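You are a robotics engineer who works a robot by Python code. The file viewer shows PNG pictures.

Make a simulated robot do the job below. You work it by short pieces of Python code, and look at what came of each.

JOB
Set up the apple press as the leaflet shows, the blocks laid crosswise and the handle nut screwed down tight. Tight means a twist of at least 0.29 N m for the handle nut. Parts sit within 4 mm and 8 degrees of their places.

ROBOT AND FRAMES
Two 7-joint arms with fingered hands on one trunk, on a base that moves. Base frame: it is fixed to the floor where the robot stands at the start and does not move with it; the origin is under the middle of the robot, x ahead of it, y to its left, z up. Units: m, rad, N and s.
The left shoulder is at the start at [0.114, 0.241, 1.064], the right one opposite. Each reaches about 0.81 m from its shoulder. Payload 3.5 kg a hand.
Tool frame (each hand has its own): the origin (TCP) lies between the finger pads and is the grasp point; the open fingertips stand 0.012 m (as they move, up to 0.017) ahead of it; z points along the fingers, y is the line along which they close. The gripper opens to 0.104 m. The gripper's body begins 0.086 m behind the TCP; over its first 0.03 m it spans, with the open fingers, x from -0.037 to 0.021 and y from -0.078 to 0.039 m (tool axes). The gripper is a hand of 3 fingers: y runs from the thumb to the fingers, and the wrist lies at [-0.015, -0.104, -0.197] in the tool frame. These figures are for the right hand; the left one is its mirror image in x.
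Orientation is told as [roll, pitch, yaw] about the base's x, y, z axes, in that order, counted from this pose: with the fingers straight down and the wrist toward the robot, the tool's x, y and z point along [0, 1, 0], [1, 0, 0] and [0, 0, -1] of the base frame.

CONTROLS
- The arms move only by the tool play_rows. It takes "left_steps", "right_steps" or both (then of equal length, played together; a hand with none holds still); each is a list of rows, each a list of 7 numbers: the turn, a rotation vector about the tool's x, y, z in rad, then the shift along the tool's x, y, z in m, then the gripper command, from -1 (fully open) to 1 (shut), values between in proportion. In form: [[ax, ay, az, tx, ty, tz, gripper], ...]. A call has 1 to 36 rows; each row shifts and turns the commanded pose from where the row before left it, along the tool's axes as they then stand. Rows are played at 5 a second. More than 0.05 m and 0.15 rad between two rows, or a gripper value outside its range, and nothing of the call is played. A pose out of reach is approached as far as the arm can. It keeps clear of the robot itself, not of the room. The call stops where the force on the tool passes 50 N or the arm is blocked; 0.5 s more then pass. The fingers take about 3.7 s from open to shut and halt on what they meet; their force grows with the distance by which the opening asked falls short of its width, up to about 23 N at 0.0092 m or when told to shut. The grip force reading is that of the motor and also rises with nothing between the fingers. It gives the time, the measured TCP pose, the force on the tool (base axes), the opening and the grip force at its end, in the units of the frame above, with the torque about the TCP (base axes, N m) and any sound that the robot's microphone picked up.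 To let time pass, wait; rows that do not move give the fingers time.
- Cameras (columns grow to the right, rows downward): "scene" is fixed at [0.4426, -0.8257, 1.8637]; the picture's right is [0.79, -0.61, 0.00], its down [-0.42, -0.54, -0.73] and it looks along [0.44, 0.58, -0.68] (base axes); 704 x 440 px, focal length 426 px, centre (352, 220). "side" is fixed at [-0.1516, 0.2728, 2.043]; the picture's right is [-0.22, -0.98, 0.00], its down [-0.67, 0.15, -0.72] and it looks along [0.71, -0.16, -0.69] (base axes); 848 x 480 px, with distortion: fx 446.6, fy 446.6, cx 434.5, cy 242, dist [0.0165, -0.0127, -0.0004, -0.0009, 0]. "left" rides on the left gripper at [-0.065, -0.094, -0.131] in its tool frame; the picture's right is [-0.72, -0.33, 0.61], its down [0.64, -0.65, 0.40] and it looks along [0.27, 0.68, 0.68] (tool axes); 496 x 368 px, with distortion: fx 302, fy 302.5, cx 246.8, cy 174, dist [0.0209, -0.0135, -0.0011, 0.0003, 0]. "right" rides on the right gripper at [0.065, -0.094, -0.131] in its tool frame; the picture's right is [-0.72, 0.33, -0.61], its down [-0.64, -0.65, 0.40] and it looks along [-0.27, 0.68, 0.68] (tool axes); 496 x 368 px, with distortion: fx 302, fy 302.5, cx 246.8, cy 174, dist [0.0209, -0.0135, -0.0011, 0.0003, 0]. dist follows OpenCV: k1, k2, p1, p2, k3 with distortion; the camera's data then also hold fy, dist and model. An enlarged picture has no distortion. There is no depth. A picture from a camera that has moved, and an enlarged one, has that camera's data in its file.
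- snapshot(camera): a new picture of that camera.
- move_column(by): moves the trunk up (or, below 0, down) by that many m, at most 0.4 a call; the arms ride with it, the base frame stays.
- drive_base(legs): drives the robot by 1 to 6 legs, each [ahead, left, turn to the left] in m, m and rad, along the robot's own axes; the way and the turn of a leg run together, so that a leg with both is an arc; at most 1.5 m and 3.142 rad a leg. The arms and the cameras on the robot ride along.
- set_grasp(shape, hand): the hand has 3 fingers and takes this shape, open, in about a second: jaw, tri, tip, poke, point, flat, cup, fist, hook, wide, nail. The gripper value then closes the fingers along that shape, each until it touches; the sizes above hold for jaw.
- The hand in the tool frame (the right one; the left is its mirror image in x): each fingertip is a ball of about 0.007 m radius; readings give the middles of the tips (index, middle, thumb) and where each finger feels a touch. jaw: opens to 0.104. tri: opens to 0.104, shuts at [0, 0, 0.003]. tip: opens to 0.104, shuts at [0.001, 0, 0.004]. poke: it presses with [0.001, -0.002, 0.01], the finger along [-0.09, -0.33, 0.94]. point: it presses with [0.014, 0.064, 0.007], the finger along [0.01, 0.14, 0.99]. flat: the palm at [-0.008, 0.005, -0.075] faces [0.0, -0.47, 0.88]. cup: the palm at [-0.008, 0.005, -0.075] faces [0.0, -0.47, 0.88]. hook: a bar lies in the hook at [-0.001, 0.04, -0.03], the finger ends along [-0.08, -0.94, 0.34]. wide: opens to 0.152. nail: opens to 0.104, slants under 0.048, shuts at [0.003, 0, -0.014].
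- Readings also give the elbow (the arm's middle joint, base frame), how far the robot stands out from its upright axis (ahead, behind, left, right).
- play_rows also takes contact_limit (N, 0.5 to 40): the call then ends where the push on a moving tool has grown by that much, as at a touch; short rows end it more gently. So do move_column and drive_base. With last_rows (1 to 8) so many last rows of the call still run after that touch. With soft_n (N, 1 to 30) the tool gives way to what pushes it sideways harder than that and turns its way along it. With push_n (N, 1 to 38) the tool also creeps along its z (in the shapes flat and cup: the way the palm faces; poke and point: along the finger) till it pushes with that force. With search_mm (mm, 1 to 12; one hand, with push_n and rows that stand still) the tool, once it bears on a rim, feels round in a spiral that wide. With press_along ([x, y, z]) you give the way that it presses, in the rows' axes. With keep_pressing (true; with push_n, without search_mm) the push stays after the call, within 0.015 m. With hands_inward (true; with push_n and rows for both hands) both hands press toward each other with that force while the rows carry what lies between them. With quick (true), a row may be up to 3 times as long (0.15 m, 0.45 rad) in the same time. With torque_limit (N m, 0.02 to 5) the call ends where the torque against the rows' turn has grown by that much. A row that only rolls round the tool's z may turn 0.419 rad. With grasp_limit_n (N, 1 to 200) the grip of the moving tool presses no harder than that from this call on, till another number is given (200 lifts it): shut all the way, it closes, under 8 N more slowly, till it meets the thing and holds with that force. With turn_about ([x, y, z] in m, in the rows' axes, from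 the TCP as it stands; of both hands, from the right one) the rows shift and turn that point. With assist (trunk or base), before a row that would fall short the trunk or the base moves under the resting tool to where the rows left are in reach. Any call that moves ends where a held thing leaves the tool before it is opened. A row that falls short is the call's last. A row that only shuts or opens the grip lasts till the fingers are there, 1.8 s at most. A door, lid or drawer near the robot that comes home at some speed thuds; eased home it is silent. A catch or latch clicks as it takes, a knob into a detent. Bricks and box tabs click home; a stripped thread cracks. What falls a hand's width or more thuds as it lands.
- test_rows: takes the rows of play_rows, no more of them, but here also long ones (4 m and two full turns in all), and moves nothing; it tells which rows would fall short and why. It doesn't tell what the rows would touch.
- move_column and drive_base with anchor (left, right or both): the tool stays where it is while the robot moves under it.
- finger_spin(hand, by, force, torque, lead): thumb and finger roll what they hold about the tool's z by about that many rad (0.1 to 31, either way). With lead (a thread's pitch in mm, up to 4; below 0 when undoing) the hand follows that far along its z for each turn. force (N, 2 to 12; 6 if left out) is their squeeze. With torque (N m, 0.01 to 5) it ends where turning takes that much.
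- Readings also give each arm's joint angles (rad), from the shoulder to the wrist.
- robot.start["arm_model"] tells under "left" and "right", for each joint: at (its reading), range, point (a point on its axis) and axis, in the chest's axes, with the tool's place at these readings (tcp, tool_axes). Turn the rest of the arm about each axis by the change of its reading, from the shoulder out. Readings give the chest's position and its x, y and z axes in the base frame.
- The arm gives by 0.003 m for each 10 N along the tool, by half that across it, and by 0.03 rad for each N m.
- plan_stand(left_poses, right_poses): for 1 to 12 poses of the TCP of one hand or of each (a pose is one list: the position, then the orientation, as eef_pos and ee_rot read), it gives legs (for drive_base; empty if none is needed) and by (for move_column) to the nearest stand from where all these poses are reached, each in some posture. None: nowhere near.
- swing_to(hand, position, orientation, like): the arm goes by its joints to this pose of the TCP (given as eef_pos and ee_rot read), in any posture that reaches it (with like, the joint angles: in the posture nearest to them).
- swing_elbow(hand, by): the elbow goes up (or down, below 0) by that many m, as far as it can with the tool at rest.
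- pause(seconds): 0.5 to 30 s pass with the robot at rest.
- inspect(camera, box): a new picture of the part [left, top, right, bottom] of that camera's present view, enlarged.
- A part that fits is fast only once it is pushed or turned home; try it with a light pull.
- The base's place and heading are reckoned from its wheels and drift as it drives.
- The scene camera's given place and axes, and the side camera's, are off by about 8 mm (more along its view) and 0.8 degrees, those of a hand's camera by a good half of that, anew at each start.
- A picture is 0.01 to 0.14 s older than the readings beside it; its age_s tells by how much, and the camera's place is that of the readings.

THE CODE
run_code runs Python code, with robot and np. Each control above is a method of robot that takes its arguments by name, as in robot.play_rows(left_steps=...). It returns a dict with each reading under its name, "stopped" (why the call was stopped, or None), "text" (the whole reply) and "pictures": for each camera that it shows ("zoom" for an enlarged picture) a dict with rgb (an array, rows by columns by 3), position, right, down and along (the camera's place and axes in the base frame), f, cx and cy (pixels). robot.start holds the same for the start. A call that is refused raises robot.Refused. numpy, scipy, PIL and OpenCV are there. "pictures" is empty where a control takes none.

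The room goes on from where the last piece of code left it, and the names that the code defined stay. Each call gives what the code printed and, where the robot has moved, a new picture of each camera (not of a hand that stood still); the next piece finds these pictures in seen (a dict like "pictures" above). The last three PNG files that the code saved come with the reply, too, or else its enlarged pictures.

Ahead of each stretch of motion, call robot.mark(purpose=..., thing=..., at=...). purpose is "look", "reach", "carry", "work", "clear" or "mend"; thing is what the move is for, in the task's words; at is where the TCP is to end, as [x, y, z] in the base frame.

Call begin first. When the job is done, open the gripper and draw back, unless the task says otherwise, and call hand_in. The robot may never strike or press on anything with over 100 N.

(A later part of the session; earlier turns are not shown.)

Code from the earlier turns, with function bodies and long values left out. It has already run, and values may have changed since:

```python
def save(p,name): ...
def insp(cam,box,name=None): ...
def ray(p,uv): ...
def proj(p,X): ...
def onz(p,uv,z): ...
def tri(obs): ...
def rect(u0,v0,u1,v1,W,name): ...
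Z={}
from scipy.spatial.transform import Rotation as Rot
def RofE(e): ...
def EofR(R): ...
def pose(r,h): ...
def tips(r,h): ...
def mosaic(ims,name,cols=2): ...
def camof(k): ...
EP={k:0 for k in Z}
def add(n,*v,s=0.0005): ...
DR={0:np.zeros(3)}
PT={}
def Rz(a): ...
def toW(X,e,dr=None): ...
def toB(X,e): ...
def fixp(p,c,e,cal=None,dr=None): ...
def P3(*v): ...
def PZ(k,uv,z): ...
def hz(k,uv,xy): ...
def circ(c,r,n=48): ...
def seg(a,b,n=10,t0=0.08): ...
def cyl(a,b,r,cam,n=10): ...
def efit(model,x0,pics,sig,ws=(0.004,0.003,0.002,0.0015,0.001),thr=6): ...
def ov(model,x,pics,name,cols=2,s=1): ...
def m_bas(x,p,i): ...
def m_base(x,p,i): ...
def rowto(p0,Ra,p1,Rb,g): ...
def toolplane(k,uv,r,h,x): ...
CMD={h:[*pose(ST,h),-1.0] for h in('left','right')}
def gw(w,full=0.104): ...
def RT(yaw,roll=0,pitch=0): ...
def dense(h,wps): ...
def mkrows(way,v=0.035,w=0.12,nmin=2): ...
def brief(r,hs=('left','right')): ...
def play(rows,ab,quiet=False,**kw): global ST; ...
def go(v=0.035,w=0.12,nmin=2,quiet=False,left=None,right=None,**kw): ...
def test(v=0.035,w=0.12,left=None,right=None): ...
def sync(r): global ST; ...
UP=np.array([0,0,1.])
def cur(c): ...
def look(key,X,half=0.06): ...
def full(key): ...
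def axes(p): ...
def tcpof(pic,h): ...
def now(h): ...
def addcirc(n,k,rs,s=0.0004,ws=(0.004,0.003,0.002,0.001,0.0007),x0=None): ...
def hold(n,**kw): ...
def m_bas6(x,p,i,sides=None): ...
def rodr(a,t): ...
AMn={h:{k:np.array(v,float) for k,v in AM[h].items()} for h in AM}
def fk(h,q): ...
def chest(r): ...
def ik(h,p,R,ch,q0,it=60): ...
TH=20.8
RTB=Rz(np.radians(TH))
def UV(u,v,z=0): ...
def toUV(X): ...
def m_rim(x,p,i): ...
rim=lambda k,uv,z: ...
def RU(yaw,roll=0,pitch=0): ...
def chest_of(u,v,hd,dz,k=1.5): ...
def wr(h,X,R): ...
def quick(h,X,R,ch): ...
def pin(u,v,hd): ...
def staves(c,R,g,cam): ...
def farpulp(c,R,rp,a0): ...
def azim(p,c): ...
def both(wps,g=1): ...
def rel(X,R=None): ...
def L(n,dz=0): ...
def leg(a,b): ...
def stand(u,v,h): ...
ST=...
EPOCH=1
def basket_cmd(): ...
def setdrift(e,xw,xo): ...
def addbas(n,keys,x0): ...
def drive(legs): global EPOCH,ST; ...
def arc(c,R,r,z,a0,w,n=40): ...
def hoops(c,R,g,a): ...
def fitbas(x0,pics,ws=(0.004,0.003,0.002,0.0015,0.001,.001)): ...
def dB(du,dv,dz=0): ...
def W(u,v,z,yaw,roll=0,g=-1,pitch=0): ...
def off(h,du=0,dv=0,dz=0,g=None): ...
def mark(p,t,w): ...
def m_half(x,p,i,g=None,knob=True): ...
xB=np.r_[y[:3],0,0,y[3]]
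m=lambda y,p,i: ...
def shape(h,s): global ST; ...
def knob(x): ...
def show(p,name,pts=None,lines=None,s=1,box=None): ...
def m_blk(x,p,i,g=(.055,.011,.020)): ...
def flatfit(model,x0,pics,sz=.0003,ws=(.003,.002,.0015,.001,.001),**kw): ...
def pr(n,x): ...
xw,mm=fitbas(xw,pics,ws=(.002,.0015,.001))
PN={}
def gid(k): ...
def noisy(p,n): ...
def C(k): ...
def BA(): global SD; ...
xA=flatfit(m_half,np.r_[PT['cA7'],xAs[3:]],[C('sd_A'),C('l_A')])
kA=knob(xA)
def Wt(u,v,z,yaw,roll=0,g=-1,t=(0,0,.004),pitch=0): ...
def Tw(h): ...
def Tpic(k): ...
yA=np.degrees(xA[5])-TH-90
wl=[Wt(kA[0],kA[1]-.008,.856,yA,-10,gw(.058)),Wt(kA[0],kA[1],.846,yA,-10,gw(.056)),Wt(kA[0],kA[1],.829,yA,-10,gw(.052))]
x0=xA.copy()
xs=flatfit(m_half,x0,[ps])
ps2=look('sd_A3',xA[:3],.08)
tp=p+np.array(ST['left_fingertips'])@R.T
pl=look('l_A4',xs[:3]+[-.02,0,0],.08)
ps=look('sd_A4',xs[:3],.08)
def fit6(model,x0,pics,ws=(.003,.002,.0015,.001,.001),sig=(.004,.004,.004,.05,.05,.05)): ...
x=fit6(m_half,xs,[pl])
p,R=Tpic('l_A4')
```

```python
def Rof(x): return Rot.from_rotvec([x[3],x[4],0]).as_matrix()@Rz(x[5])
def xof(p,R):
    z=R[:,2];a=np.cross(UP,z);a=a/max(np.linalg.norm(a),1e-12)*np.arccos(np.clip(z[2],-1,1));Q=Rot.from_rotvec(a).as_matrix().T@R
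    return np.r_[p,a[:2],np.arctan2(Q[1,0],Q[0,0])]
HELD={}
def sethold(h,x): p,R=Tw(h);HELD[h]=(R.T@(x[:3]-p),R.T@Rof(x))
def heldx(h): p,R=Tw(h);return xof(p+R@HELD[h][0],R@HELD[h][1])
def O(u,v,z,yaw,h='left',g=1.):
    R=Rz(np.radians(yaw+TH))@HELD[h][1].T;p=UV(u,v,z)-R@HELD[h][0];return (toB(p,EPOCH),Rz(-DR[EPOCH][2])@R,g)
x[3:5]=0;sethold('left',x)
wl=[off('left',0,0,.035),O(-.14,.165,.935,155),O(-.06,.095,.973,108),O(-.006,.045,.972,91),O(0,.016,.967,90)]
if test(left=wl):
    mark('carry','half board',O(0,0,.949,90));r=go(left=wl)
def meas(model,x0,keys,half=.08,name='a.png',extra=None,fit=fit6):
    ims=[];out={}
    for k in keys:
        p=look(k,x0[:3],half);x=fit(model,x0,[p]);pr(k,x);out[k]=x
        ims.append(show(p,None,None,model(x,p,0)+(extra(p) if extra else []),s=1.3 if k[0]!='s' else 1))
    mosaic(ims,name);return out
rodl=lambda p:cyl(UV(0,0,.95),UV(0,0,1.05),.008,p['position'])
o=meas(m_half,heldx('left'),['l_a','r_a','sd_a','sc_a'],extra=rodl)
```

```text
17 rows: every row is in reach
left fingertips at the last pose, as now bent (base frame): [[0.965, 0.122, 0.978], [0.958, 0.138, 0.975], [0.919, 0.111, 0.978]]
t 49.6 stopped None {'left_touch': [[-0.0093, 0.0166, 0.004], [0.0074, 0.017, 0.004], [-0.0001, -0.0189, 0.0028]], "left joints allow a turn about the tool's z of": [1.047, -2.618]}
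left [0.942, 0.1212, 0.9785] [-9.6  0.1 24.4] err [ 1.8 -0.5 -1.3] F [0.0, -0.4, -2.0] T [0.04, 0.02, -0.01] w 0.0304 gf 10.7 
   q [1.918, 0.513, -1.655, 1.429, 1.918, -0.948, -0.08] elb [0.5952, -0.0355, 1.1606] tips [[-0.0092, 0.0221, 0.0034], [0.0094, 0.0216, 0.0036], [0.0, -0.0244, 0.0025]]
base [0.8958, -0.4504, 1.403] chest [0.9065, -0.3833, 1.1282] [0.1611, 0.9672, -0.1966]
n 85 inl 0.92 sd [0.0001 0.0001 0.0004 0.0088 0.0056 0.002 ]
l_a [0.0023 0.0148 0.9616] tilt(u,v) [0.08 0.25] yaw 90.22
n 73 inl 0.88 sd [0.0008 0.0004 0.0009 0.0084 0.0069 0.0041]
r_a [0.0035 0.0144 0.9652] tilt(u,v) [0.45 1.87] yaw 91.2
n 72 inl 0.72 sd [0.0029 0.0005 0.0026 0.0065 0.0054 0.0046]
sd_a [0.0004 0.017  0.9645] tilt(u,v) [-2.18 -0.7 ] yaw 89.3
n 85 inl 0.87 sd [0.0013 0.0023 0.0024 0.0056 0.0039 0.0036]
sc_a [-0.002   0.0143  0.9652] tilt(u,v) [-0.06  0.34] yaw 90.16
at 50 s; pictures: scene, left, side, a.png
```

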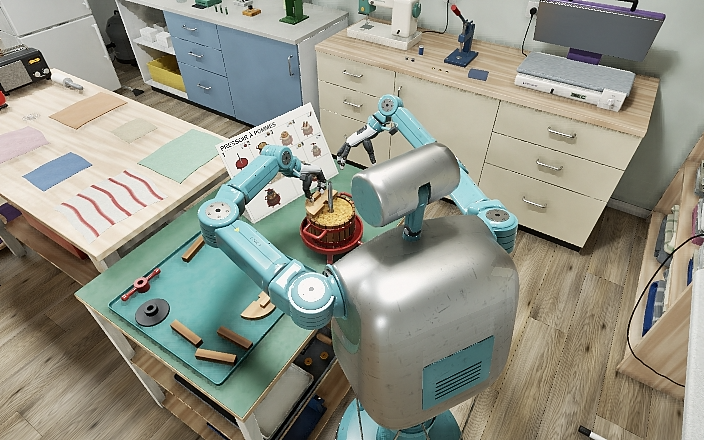

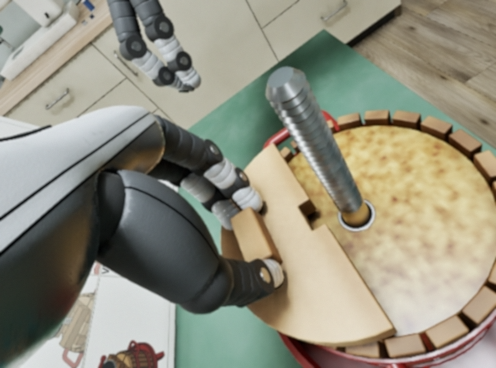

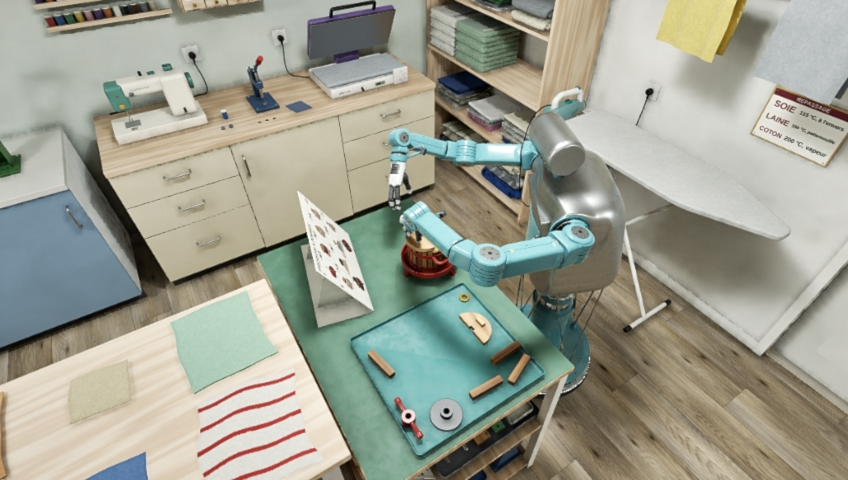

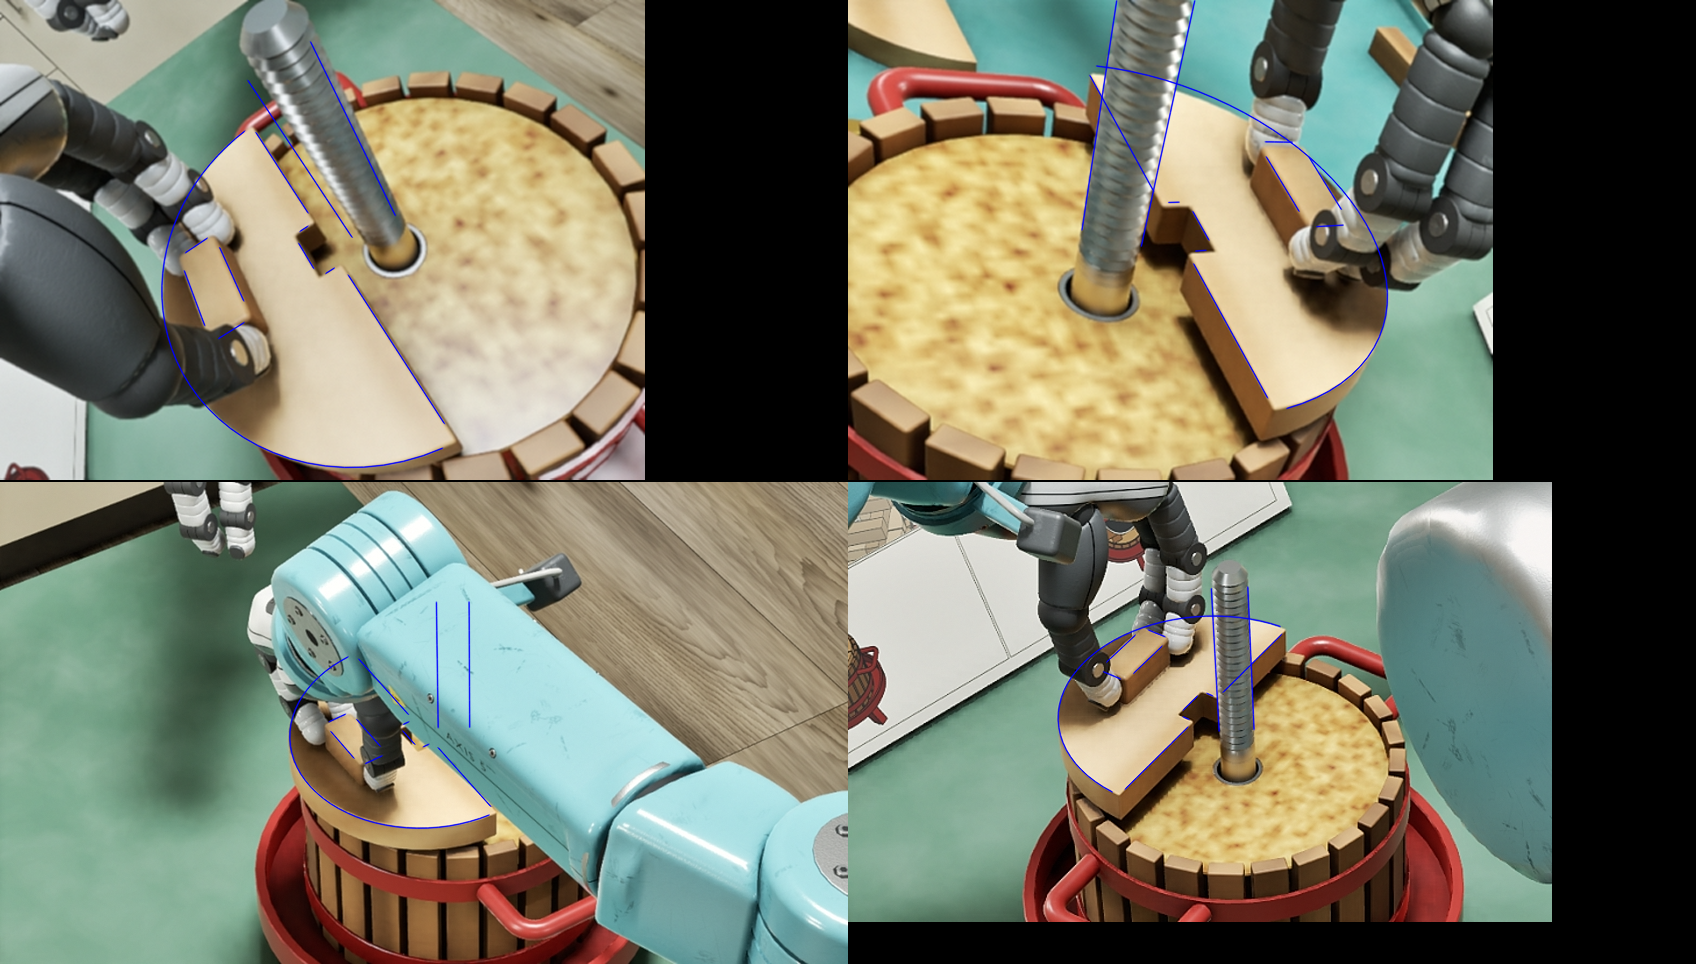

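```python
import io,contextlib
@contextlib.contextmanager
def silent():
    with contextlib.redirect_stdout(io.StringIO()): yield
XW,_=fitbas(xw,[C('sc_p7'),C('sd_p7')],ws=(.002,.0015,.001));XW[3:5]=0;pr('basket',XW)
def reg(h,ws=(.004,.003,.002,.0015,.001,.001)):
    "correct this picture's pose noise by the basket"
    k=h[0]+'_reg';full(k);PN.pop(gid(k),None);p=C(k)
    with silent(): x,mm=fitbas(XW,[p],ws)
    D=Rof(XW)@Rof(x).T;pos=XW[:3]+D@(p['position']-x[:3]);PN[gid(k)]=np.r_[pos-p['position'],Rot.from_matrix(D).as_rotvec()];print('reg',h,(XW-x)[:3]*1000,np.degrees(PN[gid(k)][3:]))
reg('left');reg('right')
pics=[C(k) for k in['l_a','r_a','sc_a']]
x=fit6(m_half,o['sc_a'],pics);pr('joint',x);pr('cmd',heldx('left'))
for p in pics[:2]: pr('single',fit6(m_half,x,[p],ws=(.002,.001)))
mosaic([show(p,None,None,m_half(x,p,0)+rodl(p)) for p in pics],'a.png')
```

```text
n 1070 inl 0.85 sd [0.     0.     0.     0.0007 0.0005 0.0006]
[1.0006 0.035  0.935 ] [ 0.0469  0.2042 20.9475]
basket [-0.0006 -0.0001  0.935 ] tilt(u,v) [0. 0.] yaw 0.15
reg left [-2.5768  1.6022  1.1709] [ 0.4653  0.1417 -0.0919]
reg right [-1.5227  0.2892 -1.5947] [-0.2138 -0.303   0.1623]
n 256 inl 0.82 sd [0.0001 0.0001 0.0001 0.0037 0.0023 0.0016]
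joint [0.0011 0.017  0.9614] tilt(u,v) [0.46 0.03] yaw 89.98
cmd [-0.     0.016  0.967] tilt(u,v) [0. 0.] yaw 90.0
n 85 inl 0.93 sd [0.0001 0.0001 0.0004 0.0071 0.0051 0.002 ]
single [0.0005 0.017  0.9628] tilt(u,v) [-0.03  0.09] yaw 90.09
n 83 inl 0.92 sd [0.0007 0.0003 0.0007 0.0062 0.0045 0.0035]
single [0.0017 0.0163 0.9622] tilt(u,v) [0.04 0.1 ] yaw 90.38
at 50 s; pictures: a.png
```

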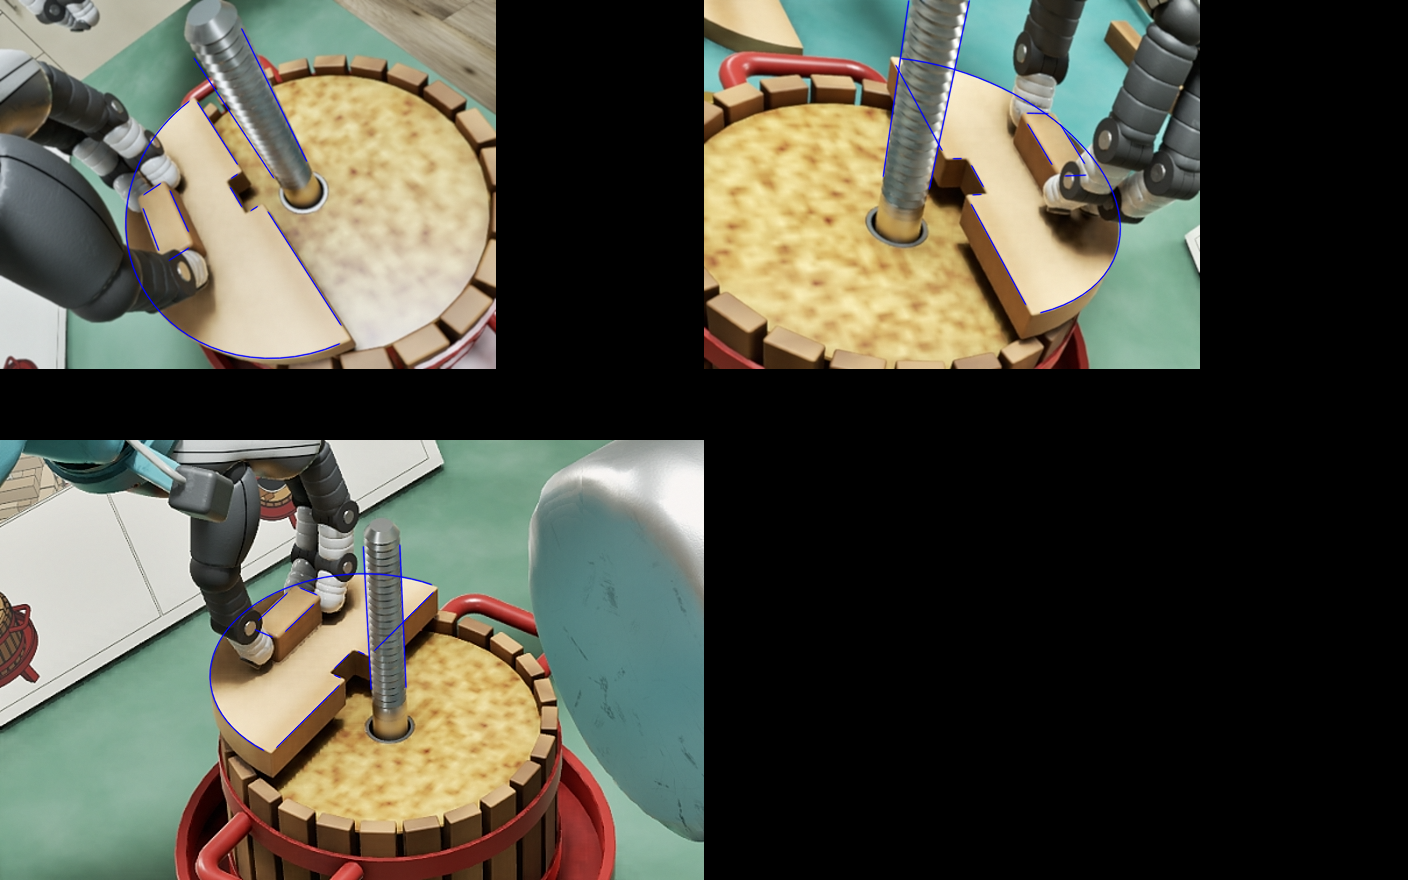

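```python
x[2]=.962;x[3:5]=0;sethold('left',x)
r=go(v=.008,left=[O(-.0003,.008,.9625,90),O(-.0003,0,.9615,90),O(-.0003,-.0001,.946,90)],contact_limit=3)
def joint(model,x0,keys=('l_a','r_a','sc_a'),half=.08,fit=fit6,name='a.png',more=('sd_a',),regs=True):
    if regs:
        for k in keys:
            if k[0]=='l' or (k[0]=='r' and gid('r_reg')[1:]!=tuple(np.round(cur('right')['position'],4))): reg(camof(k))
    pics=[look(k,x0[:3],half) for k in keys];x=fit(model,x0,pics);pr('joint',x)
    mosaic([show(p,None,None,model(x,p,0),s=1.3 if p['rgb'].shape[1]<500 else 1) for p in pics+[look(k,x0[:3],half) for k in more]],name);return x
x=joint(m_half,np.r_[UV(0,0,.949),0,0,np.radians(90+TH)])
```

```text
t 51.7 stopped stopped in row 6 (left hand): the force on the tool changed by as much as was asked; the commanded pose now lies on the row's line, as far along as the tool got {'left_touch': [[-0.0089, 0.017, 0.0038], [0.008, 0.017, 0.0047], [-0.0008, -0.0193, 0.0031]], "left joints allow a turn about the tool's z of": [1.222, -2.618], 'stopped in row 6 (left hand)': "the force on the tool changed by as much as was asked; the commanded pose now lies on the row's line, as far along as the tool got"}
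left [0.9458, 0.1057, 0.9666] [-9.7  0.1 24.4] err [0.1 0.3 2.8] F [-0.4, -0.2, 0.5] T [0.03, -0.01, 0.02] w 0.0304 gf 9.8 
   q [1.925, 0.531, -1.695, 1.511, 1.888, -0.892, -0.017] elb [0.5942, -0.0361, 1.1635] tips [[-0.0092, 0.0221, 0.0034], [0.0094, 0.0216, 0.0036], [0.0, -0.0244, 0.0025]]
base [0.8958, -0.4504, 1.403] chest [0.9064, -0.3833, 1.1279] [0.1611, 0.9671, -0.1968]
reg left [-1.0913  1.2799 -1.1106] [ 0.2497  0.0542 -0.0745]
reg right [-1.1187  0.4729 -1.1262] [ 0.1059 -0.365   0.0331]
n 256 inl 0.89 sd [0.0001 0.0001 0.0001 0.0033 0.0024 0.0016]
joint [-0.0007  0.0004  0.9501] tilt(u,v) [ 1.3 -0. ] yaw 91.04
at 52 s; pictures: scene, left, side, a.png
```

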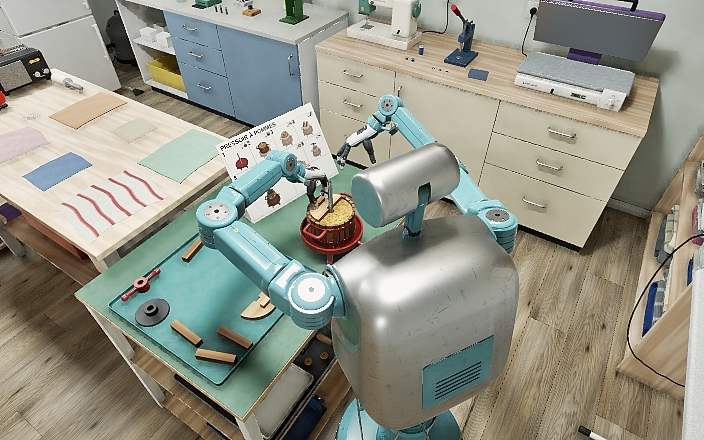

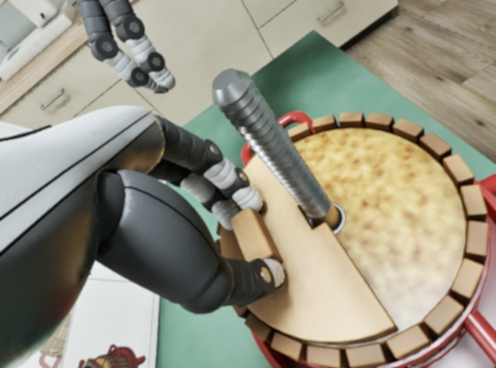

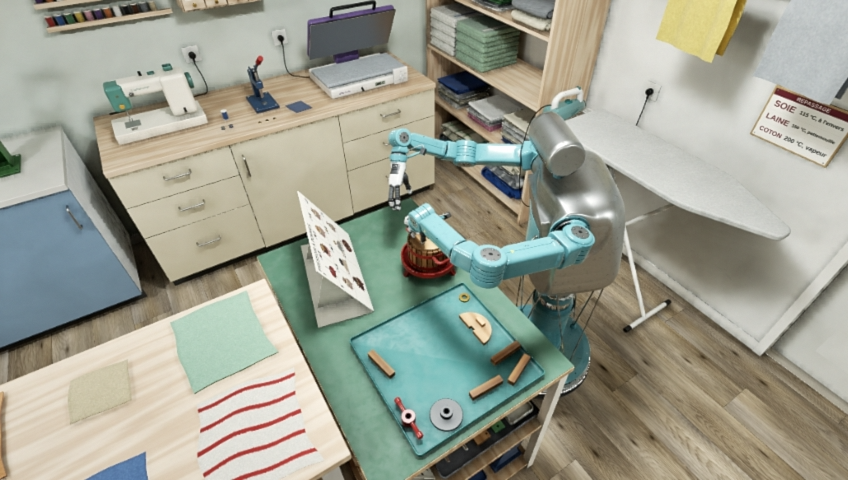

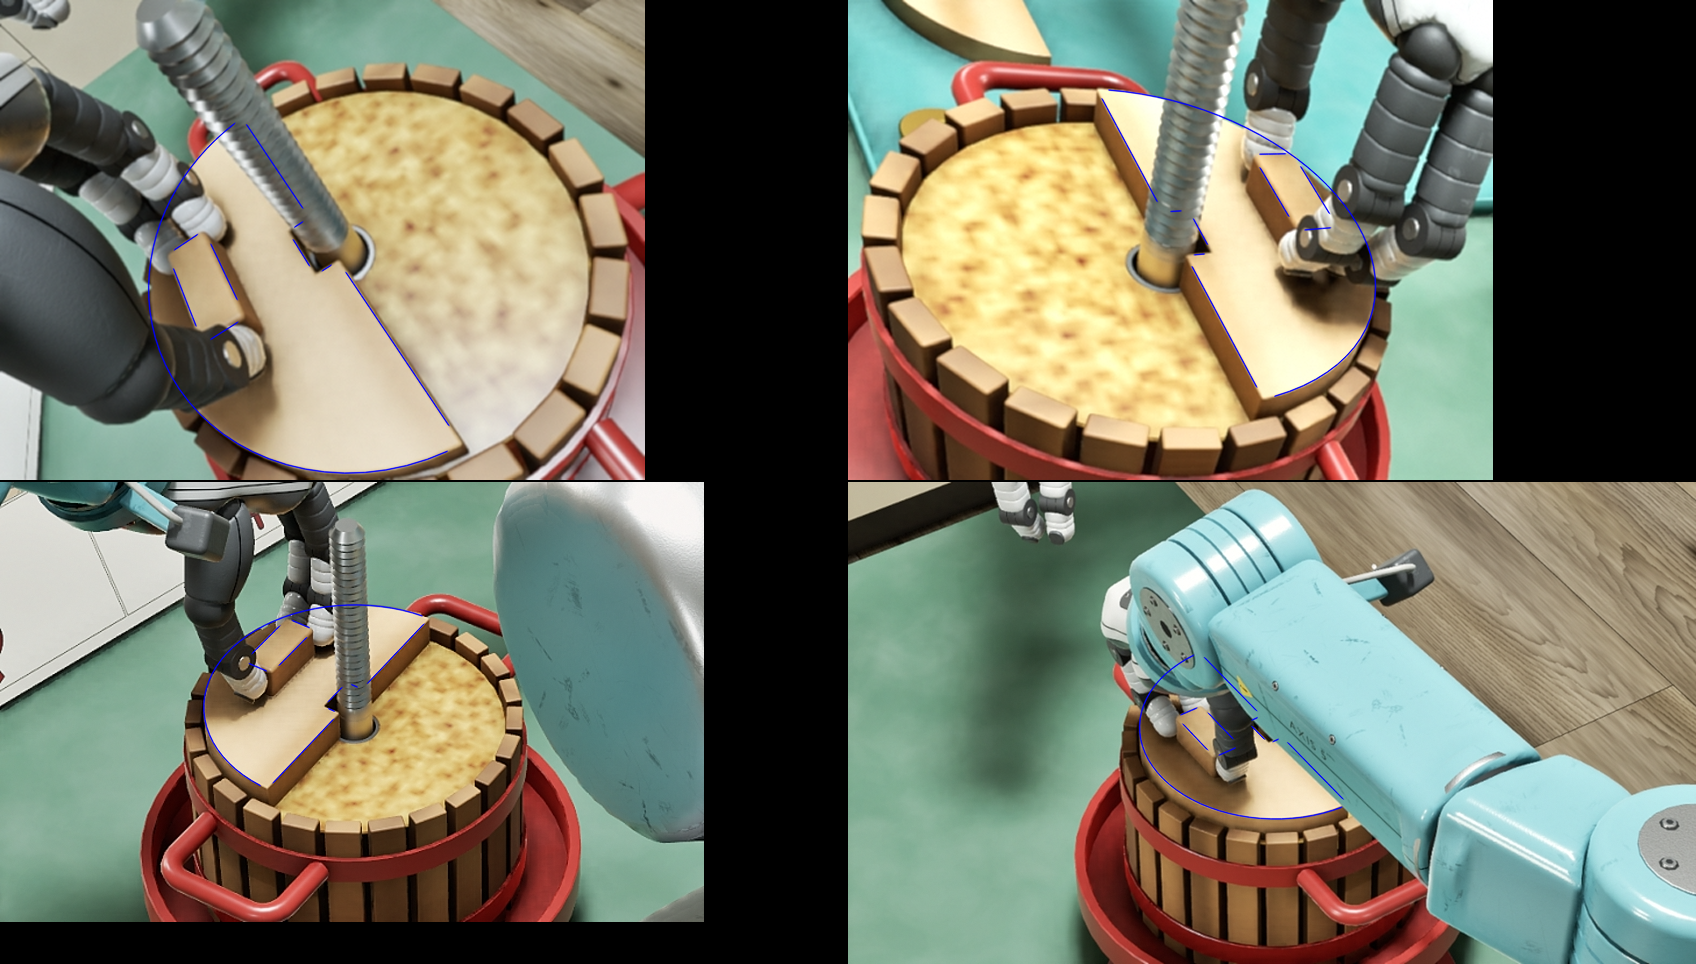

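```python
ps=look('sd_B',xB[:3],.08);xB[2]=PT['hB1'][2];xB=flatfit(m_half,xB,[ps]);pr('B',xB);kB=knob(xB);yB=np.degrees(xB[5])-TH+90
mark('clear','half board',off('left',0,.01,.03));hold(1,left=gw(.056),quiet=True)
wl=[off('left',0,.008,.028),W(-.08,.065,.998,1,-6,gw(.056)),W(-.22,.05,.96,1,4,gw(.056)),Wt(kB[0]+.01,kB[1]+.003,.885,yB,12,gw(.056)),Wt(kB[0],kB[1],.852,yB,12,gw(.056))]
if test(left=wl):
    mark('reach','half board',Wt(kB[0],kB[1],.829,yB,12));r=go(left=wl)
    pl=look('l_a',xB[:3]+[0,-.02,0],.08);ps=look('sd_a',xB[:3],.08)
    xs=flatfit(m_half,xB,[ps]);x=flatfit(m_half,xB,[pl],sz=.0015);pr('side',xs);pr('left',x)
    p,R=Tpic('l_a');print('tcp read',toUV(p),'cmd',toUV(Tw('left')[0]))
    xA=flatfit(m_half,np.r_[UV(0,0,.9495),0,0,np.radians(90+TH)],[look('sc_b',UV(0,0,.95),.08),look('sd_b',UV(0,0,.95),.08)],sz=.002);pr('A',xA)
    tp=p+np.array(ST['left_fingertips'])@R.T
    mosaic([show(pl,None,tp,m_half(x,pl,0),s=1.3),show(ps,None,tp,m_half(xs,ps,0)),show(C('sc_b'),None,None,m_half(xA,0,0)),show(C('sd_b'),None,None,m_half(xA,0,0))],'a.png')
```

```text
n 96 inl 0.99 sd [0.0002 0.0001 0.0003 0.002 ]
B [-0.335   0.0499  0.8182] tilt(u,v) [0. 0.] yaw -89.19
14 rows: every row is in reach
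left fingertips at the last pose, as now bent (base frame): [[0.688, -0.048, 0.851], [0.684, -0.03, 0.855], [0.62, -0.069, 0.854]]
t 56.7 stopped None {"left joints allow a turn about the tool's z of": [3.665, 0.0]}
left [0.6538, -0.0537, 0.8553] [11.9 -0.2 24.1] err [ 1.4  1.9 -0.6] F [-0.6, -0.3, -0.3] T [0.0, 0.01, -0.06] w 0.0568 gf 0.0 
   q [1.815, 1.777, -1.943, 2.492, 1.276, -0.707, -0.3] elb [0.3709, -0.3092, 1.1121] tips [[-0.0087, 0.0352, 0.0037], [0.0087, 0.0346, 0.0039], [0.0003, -0.0361, 0.0027]]
base [0.8958, -0.4504, 1.403] chest [0.9063, -0.3835, 1.1286] [0.1611, 0.9669, -0.1979]
n 93 inl 0.92 sd [0.0002 0.0001 0.0003 0.0021]
n 82 inl 0.93 sd [0.0001 0.0002 0.0003 0.0031]
side [-0.3351  0.0499  0.8183] tilt(u,v) [0. 0.] yaw -89.13
left [-0.335   0.0486  0.8188] tilt(u,v) [0. 0.] yaw -89.11
tcp read [-0.3334  0.0103  0.8568] cmd [-0.3345  0.0092  0.8559]
n 186 inl 0.95 sd [0.0001 0.0001 0.0001 0.0018]
A [-0.0006  0.0002  0.9506] tilt(u,v) [0. 0.] yaw 90.95
at 57 s; pictures: scene, left, side, a.png
```

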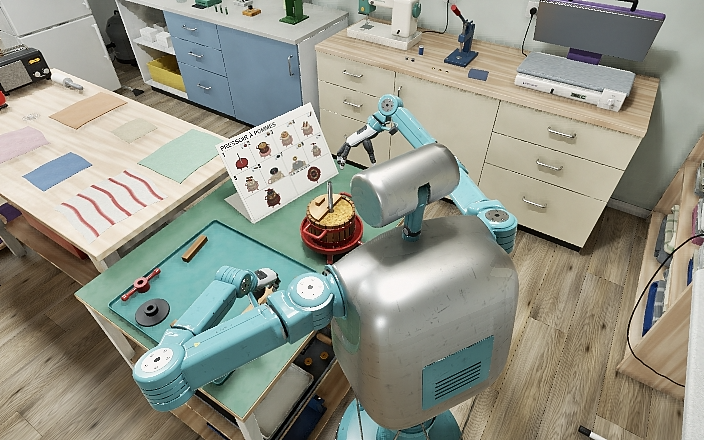

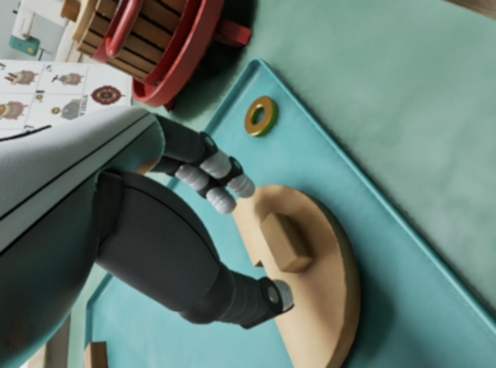

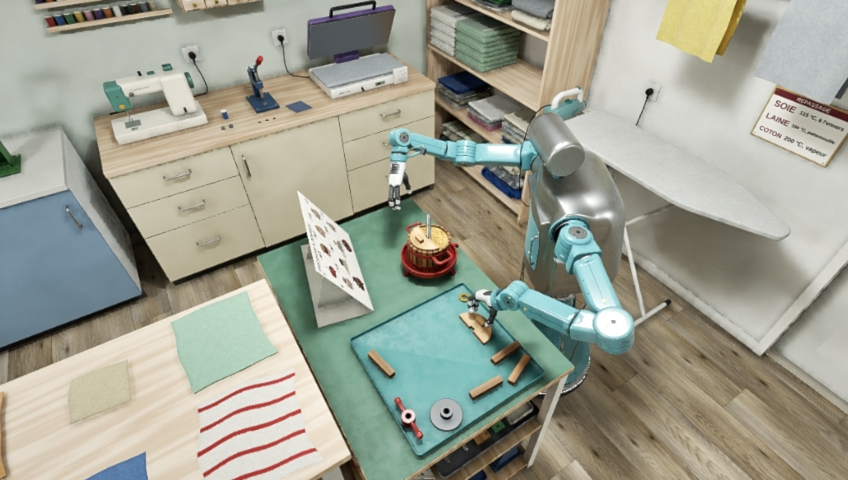

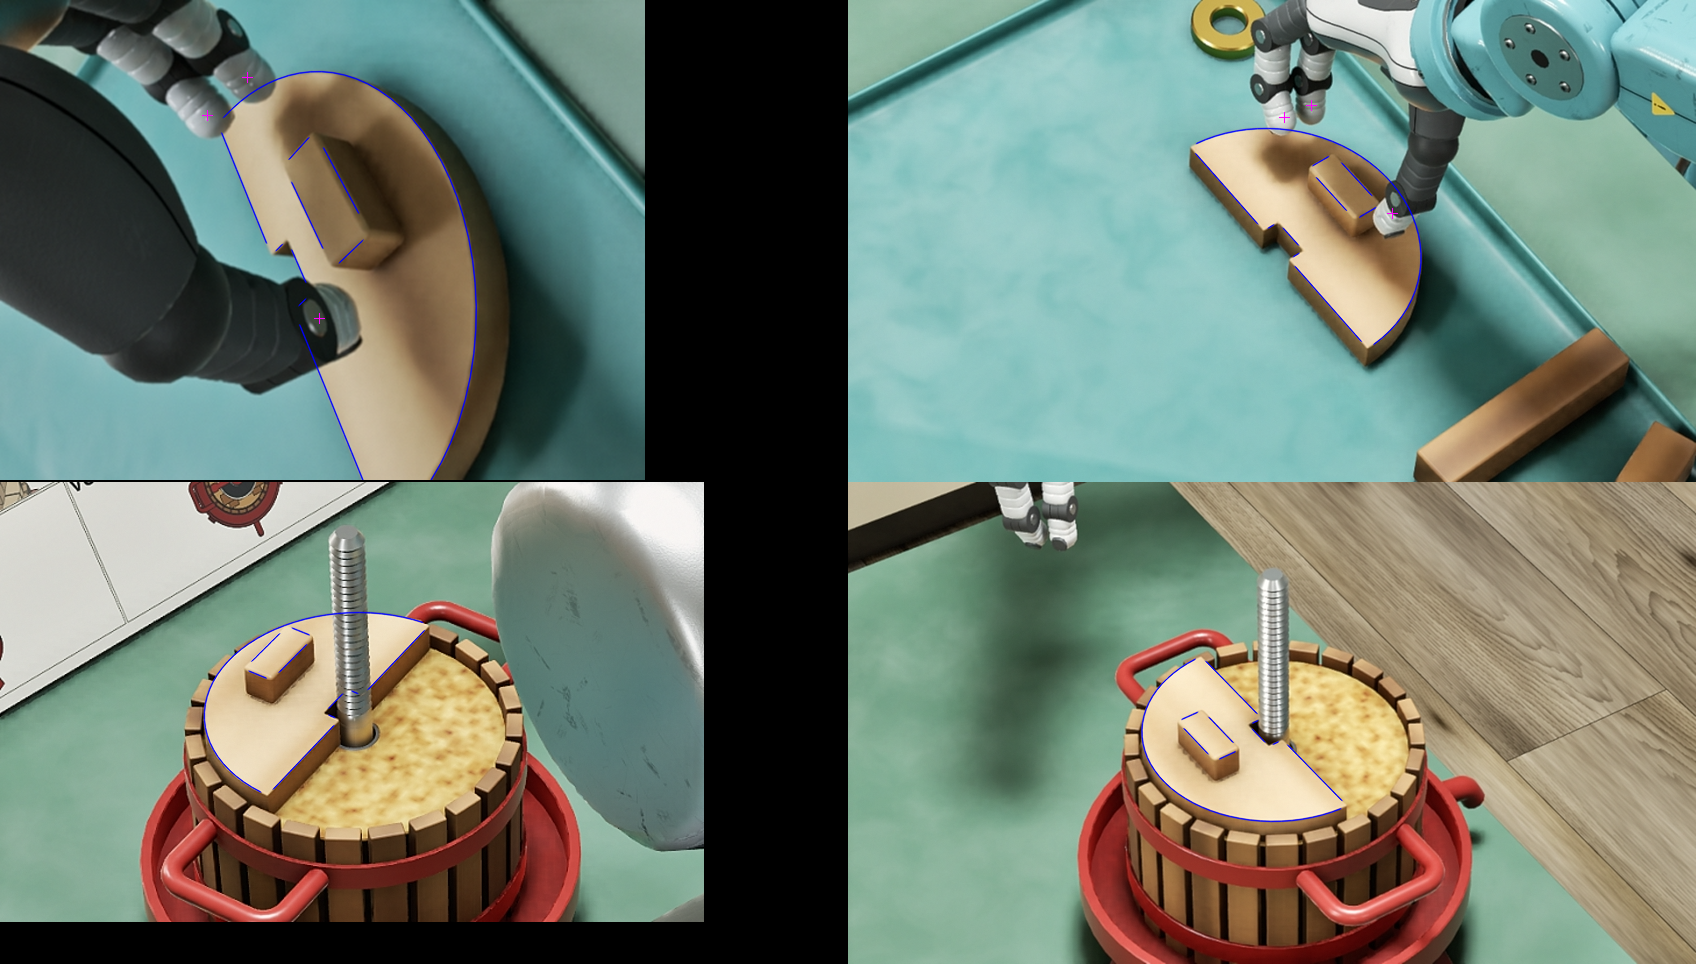

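```python
r=go(v=.012,left=[off('left',-.001,-.002,-.008,gw(.052)),off('left',-.001,-.0022,-.0235,gw(.047))],quiet=True)
r=hold(1,left=1.0)
pl=look('l_a',xB[:3]+[0,-.02,0],.08);ps=look('sd_a',xB[:3],.08)
x=fit6(m_half,xB,[pl]);pr('left',x);xs=flatfit(m_half,xB,[ps]);pr('side',xs)
p,R=Tpic('l_a');print('knob in tool',R.T@(UV(*knob(x))+UP*.0105-p))
mosaic([show(pl,None,None,m_half(x,pl,0),s=1.3),show(ps,None,None,m_half(xs,ps,0))],'a.png')
sethold('left',xs)
wl=[off('left',.002,.002,.022),O(-.275,.045,.90,-89),O(-.21,.005,.965,-89),O(-.11,-.035,.977,-89),O(-.015,-.033,.976,-89),O(0,-.016,.972,-89)]
test(left=wl)
```

```text
t 59.3 stopped None {'left_mean force': [0.04, 0.15, 1.3], 'left_touch': [[-0.0099, 0.0193, 0.0054], [0.0064, 0.0169, 0.0033], [0.0003, -0.0187, 0.0029]], 'right_mean force': [-0.12, -0.06, 0.14], "left joints allow a turn about the tool's z of": [3.84, 0.0]}
left [0.6542, -0.0572, 0.8342] [11.8 -0.2 24.1] err [1.8 0.8 1.8] F [0.3, -1.0, -0.7] T [0.01, -0.06, 0.02] w 0.032 gf 9.7 
   q [1.768, 1.751, -2.002, 2.47, 1.175, -0.63, -0.262] elb [0.3727, -0.3043, 1.1096] tips [[-0.0088, 0.0223, 0.0038], [0.0078, 0.0223, 0.0048], [0.0003, -0.0228, 0.0036]]
base [0.8958, -0.4504, 1.403] chest [0.9063, -0.3834, 1.1285] [0.1611, 0.9668, -0.1981]
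n 68 inl 0.85 sd [0.0003 0.0004 0.0004 0.0057 0.0054 0.0062]
left [-0.3358  0.0483  0.82  ] tilt(u,v) [ 0.07 -0.15] yaw -89.51
n 88 inl 0.89 sd [0.0002 0.0001 0.0003 0.0021]
side [-0.3357  0.0496  0.8182] tilt(u,v) [0. 0.] yaw -89.16
knob in tool [-0.0012 -0.0016  0.0043]
15 rows: left hand would fall short: row 4, 5, 6, 7, 8, 9, 10 (row 4: joint 4 at its end (1 is at the shoulder); short by 0.033 m and 0.0 rad; another posture of the arm reaches the last pose; with assist the robot looks for a place from which the rows are in reach)
left fingertips at the last pose, as now bent (base frame): [[1.01, 0.018, 0.981], [1.003, 0.033, 0.985], [0.965, 0.007, 0.984]]
at 59 s; pictures: scene, left, side, a.png
```

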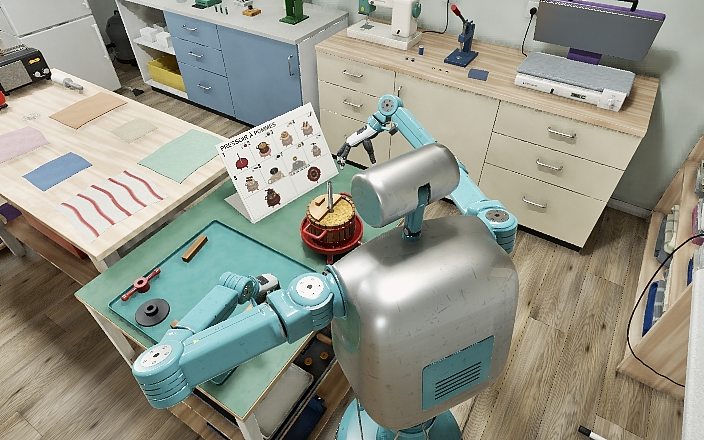

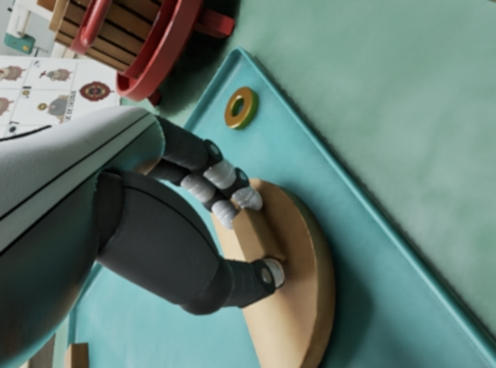

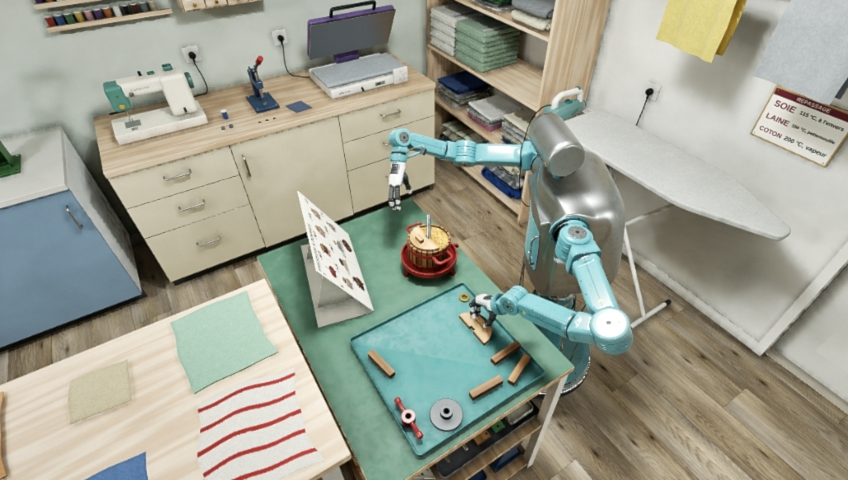

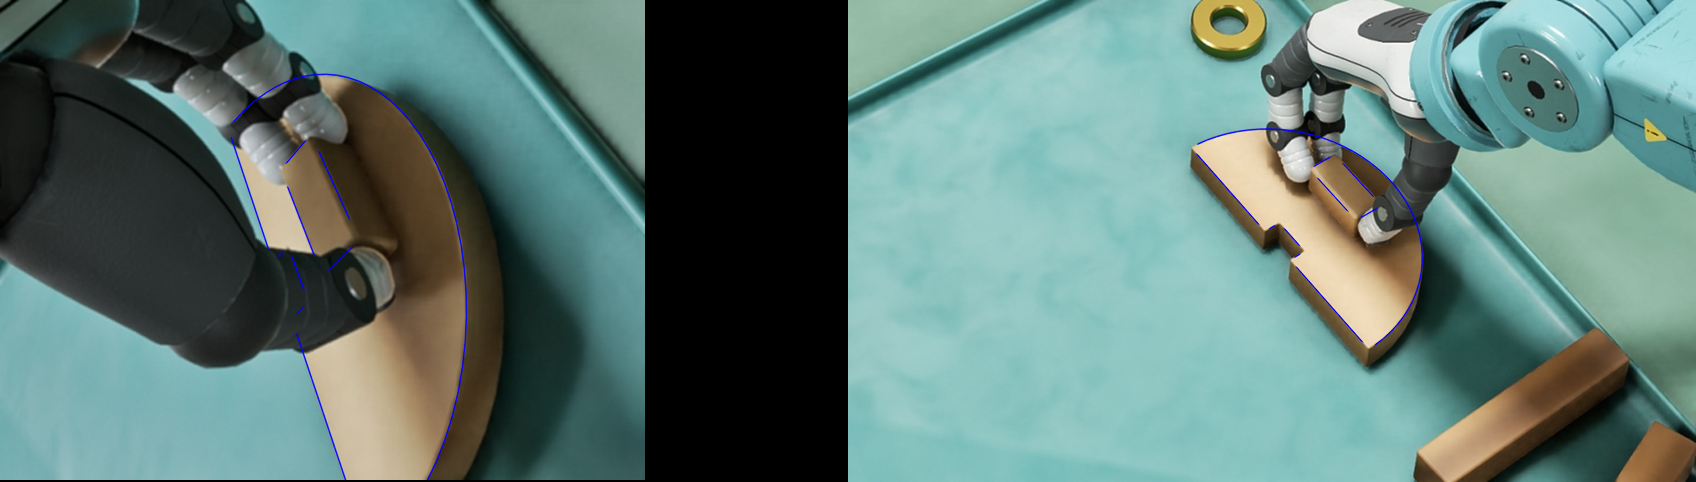

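```python
def dist(h,wps):
    rows,ab=mkrows({h:wps});c,Rc=chest(ST);s=c+Rc@AMn[h]['point'][1];return np.array([np.linalg.norm(wr(h,p,R)-s) for p,R,g in ab[h]]).round(3)
wl=[off('left',.002,.004,.022),O(-.275,.07,.90,-90),O(-.195,.052,.968,-93),O(-.10,-.008,.979,-94),O(-.05,-.024,.977,-91),O(0,-.017,.972,-89)]
print(dist('left',wl))
if test(left=wl):
    mark('carry','half board',O(0,0,.951,-89));r=go(left=wl)
    x=joint(m_half,heldx('left')-[0,0,.003,0,0,0],keys=('r_a','sd_a'),more=('l_a','sc_a'))
```

```text
[0.242 0.241 0.245 0.25  0.254 0.26  0.267 0.27  0.271 0.277 0.289 0.307 0.332 0.352 0.361]
15 rows: every row is in reach
left fingertips at the last pose, as now bent (base frame): [[1.011, 0.017, 0.981], [1.004, 0.032, 0.985], [0.965, 0.005, 0.984]]
t 62.8 stopped None {'left_touch': [[-0.0098, 0.0168, 0.004], [0.0079, 0.0174, 0.0035], [0.0001, -0.0192, 0.003]], "left joints allow a turn about the tool's z of": [3.142, -2.618]}
left [0.9888, 0.014, 0.9871] [12.1  0.1 24.1] err [ 2.  -1.3  0.9] F [-0.3, -0.9, -0.4] T [0.02, -0.01, -0.02] w 0.0307 gf 10.0 
   q [2.063, 0.41, -1.684, 2.0, 1.251, -1.056, 0.686] elb [0.626, -0.0354, 1.2047] tips [[-0.0088, 0.0223, 0.0038], [0.0078, 0.0223, 0.0048], [0.0003, -0.0228, 0.0036]]
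base [0.8958, -0.4504, 1.403] chest [0.9062, -0.3835, 1.1288] [0.1611, 0.9669, -0.1979]
reg right [-1.6207  1.0825 -2.0005] [ 0.8481 -0.3617 -0.4726]
n 141 inl 0.86 sd [0.0001 0.0001 0.0001 0.0049 0.0027 0.0018]
joint [-0.0001 -0.0189  0.9694] tilt(u,v) [-1.    0.69] yaw -89.92
at 63 s; pictures: scene, left, side, a.png
```

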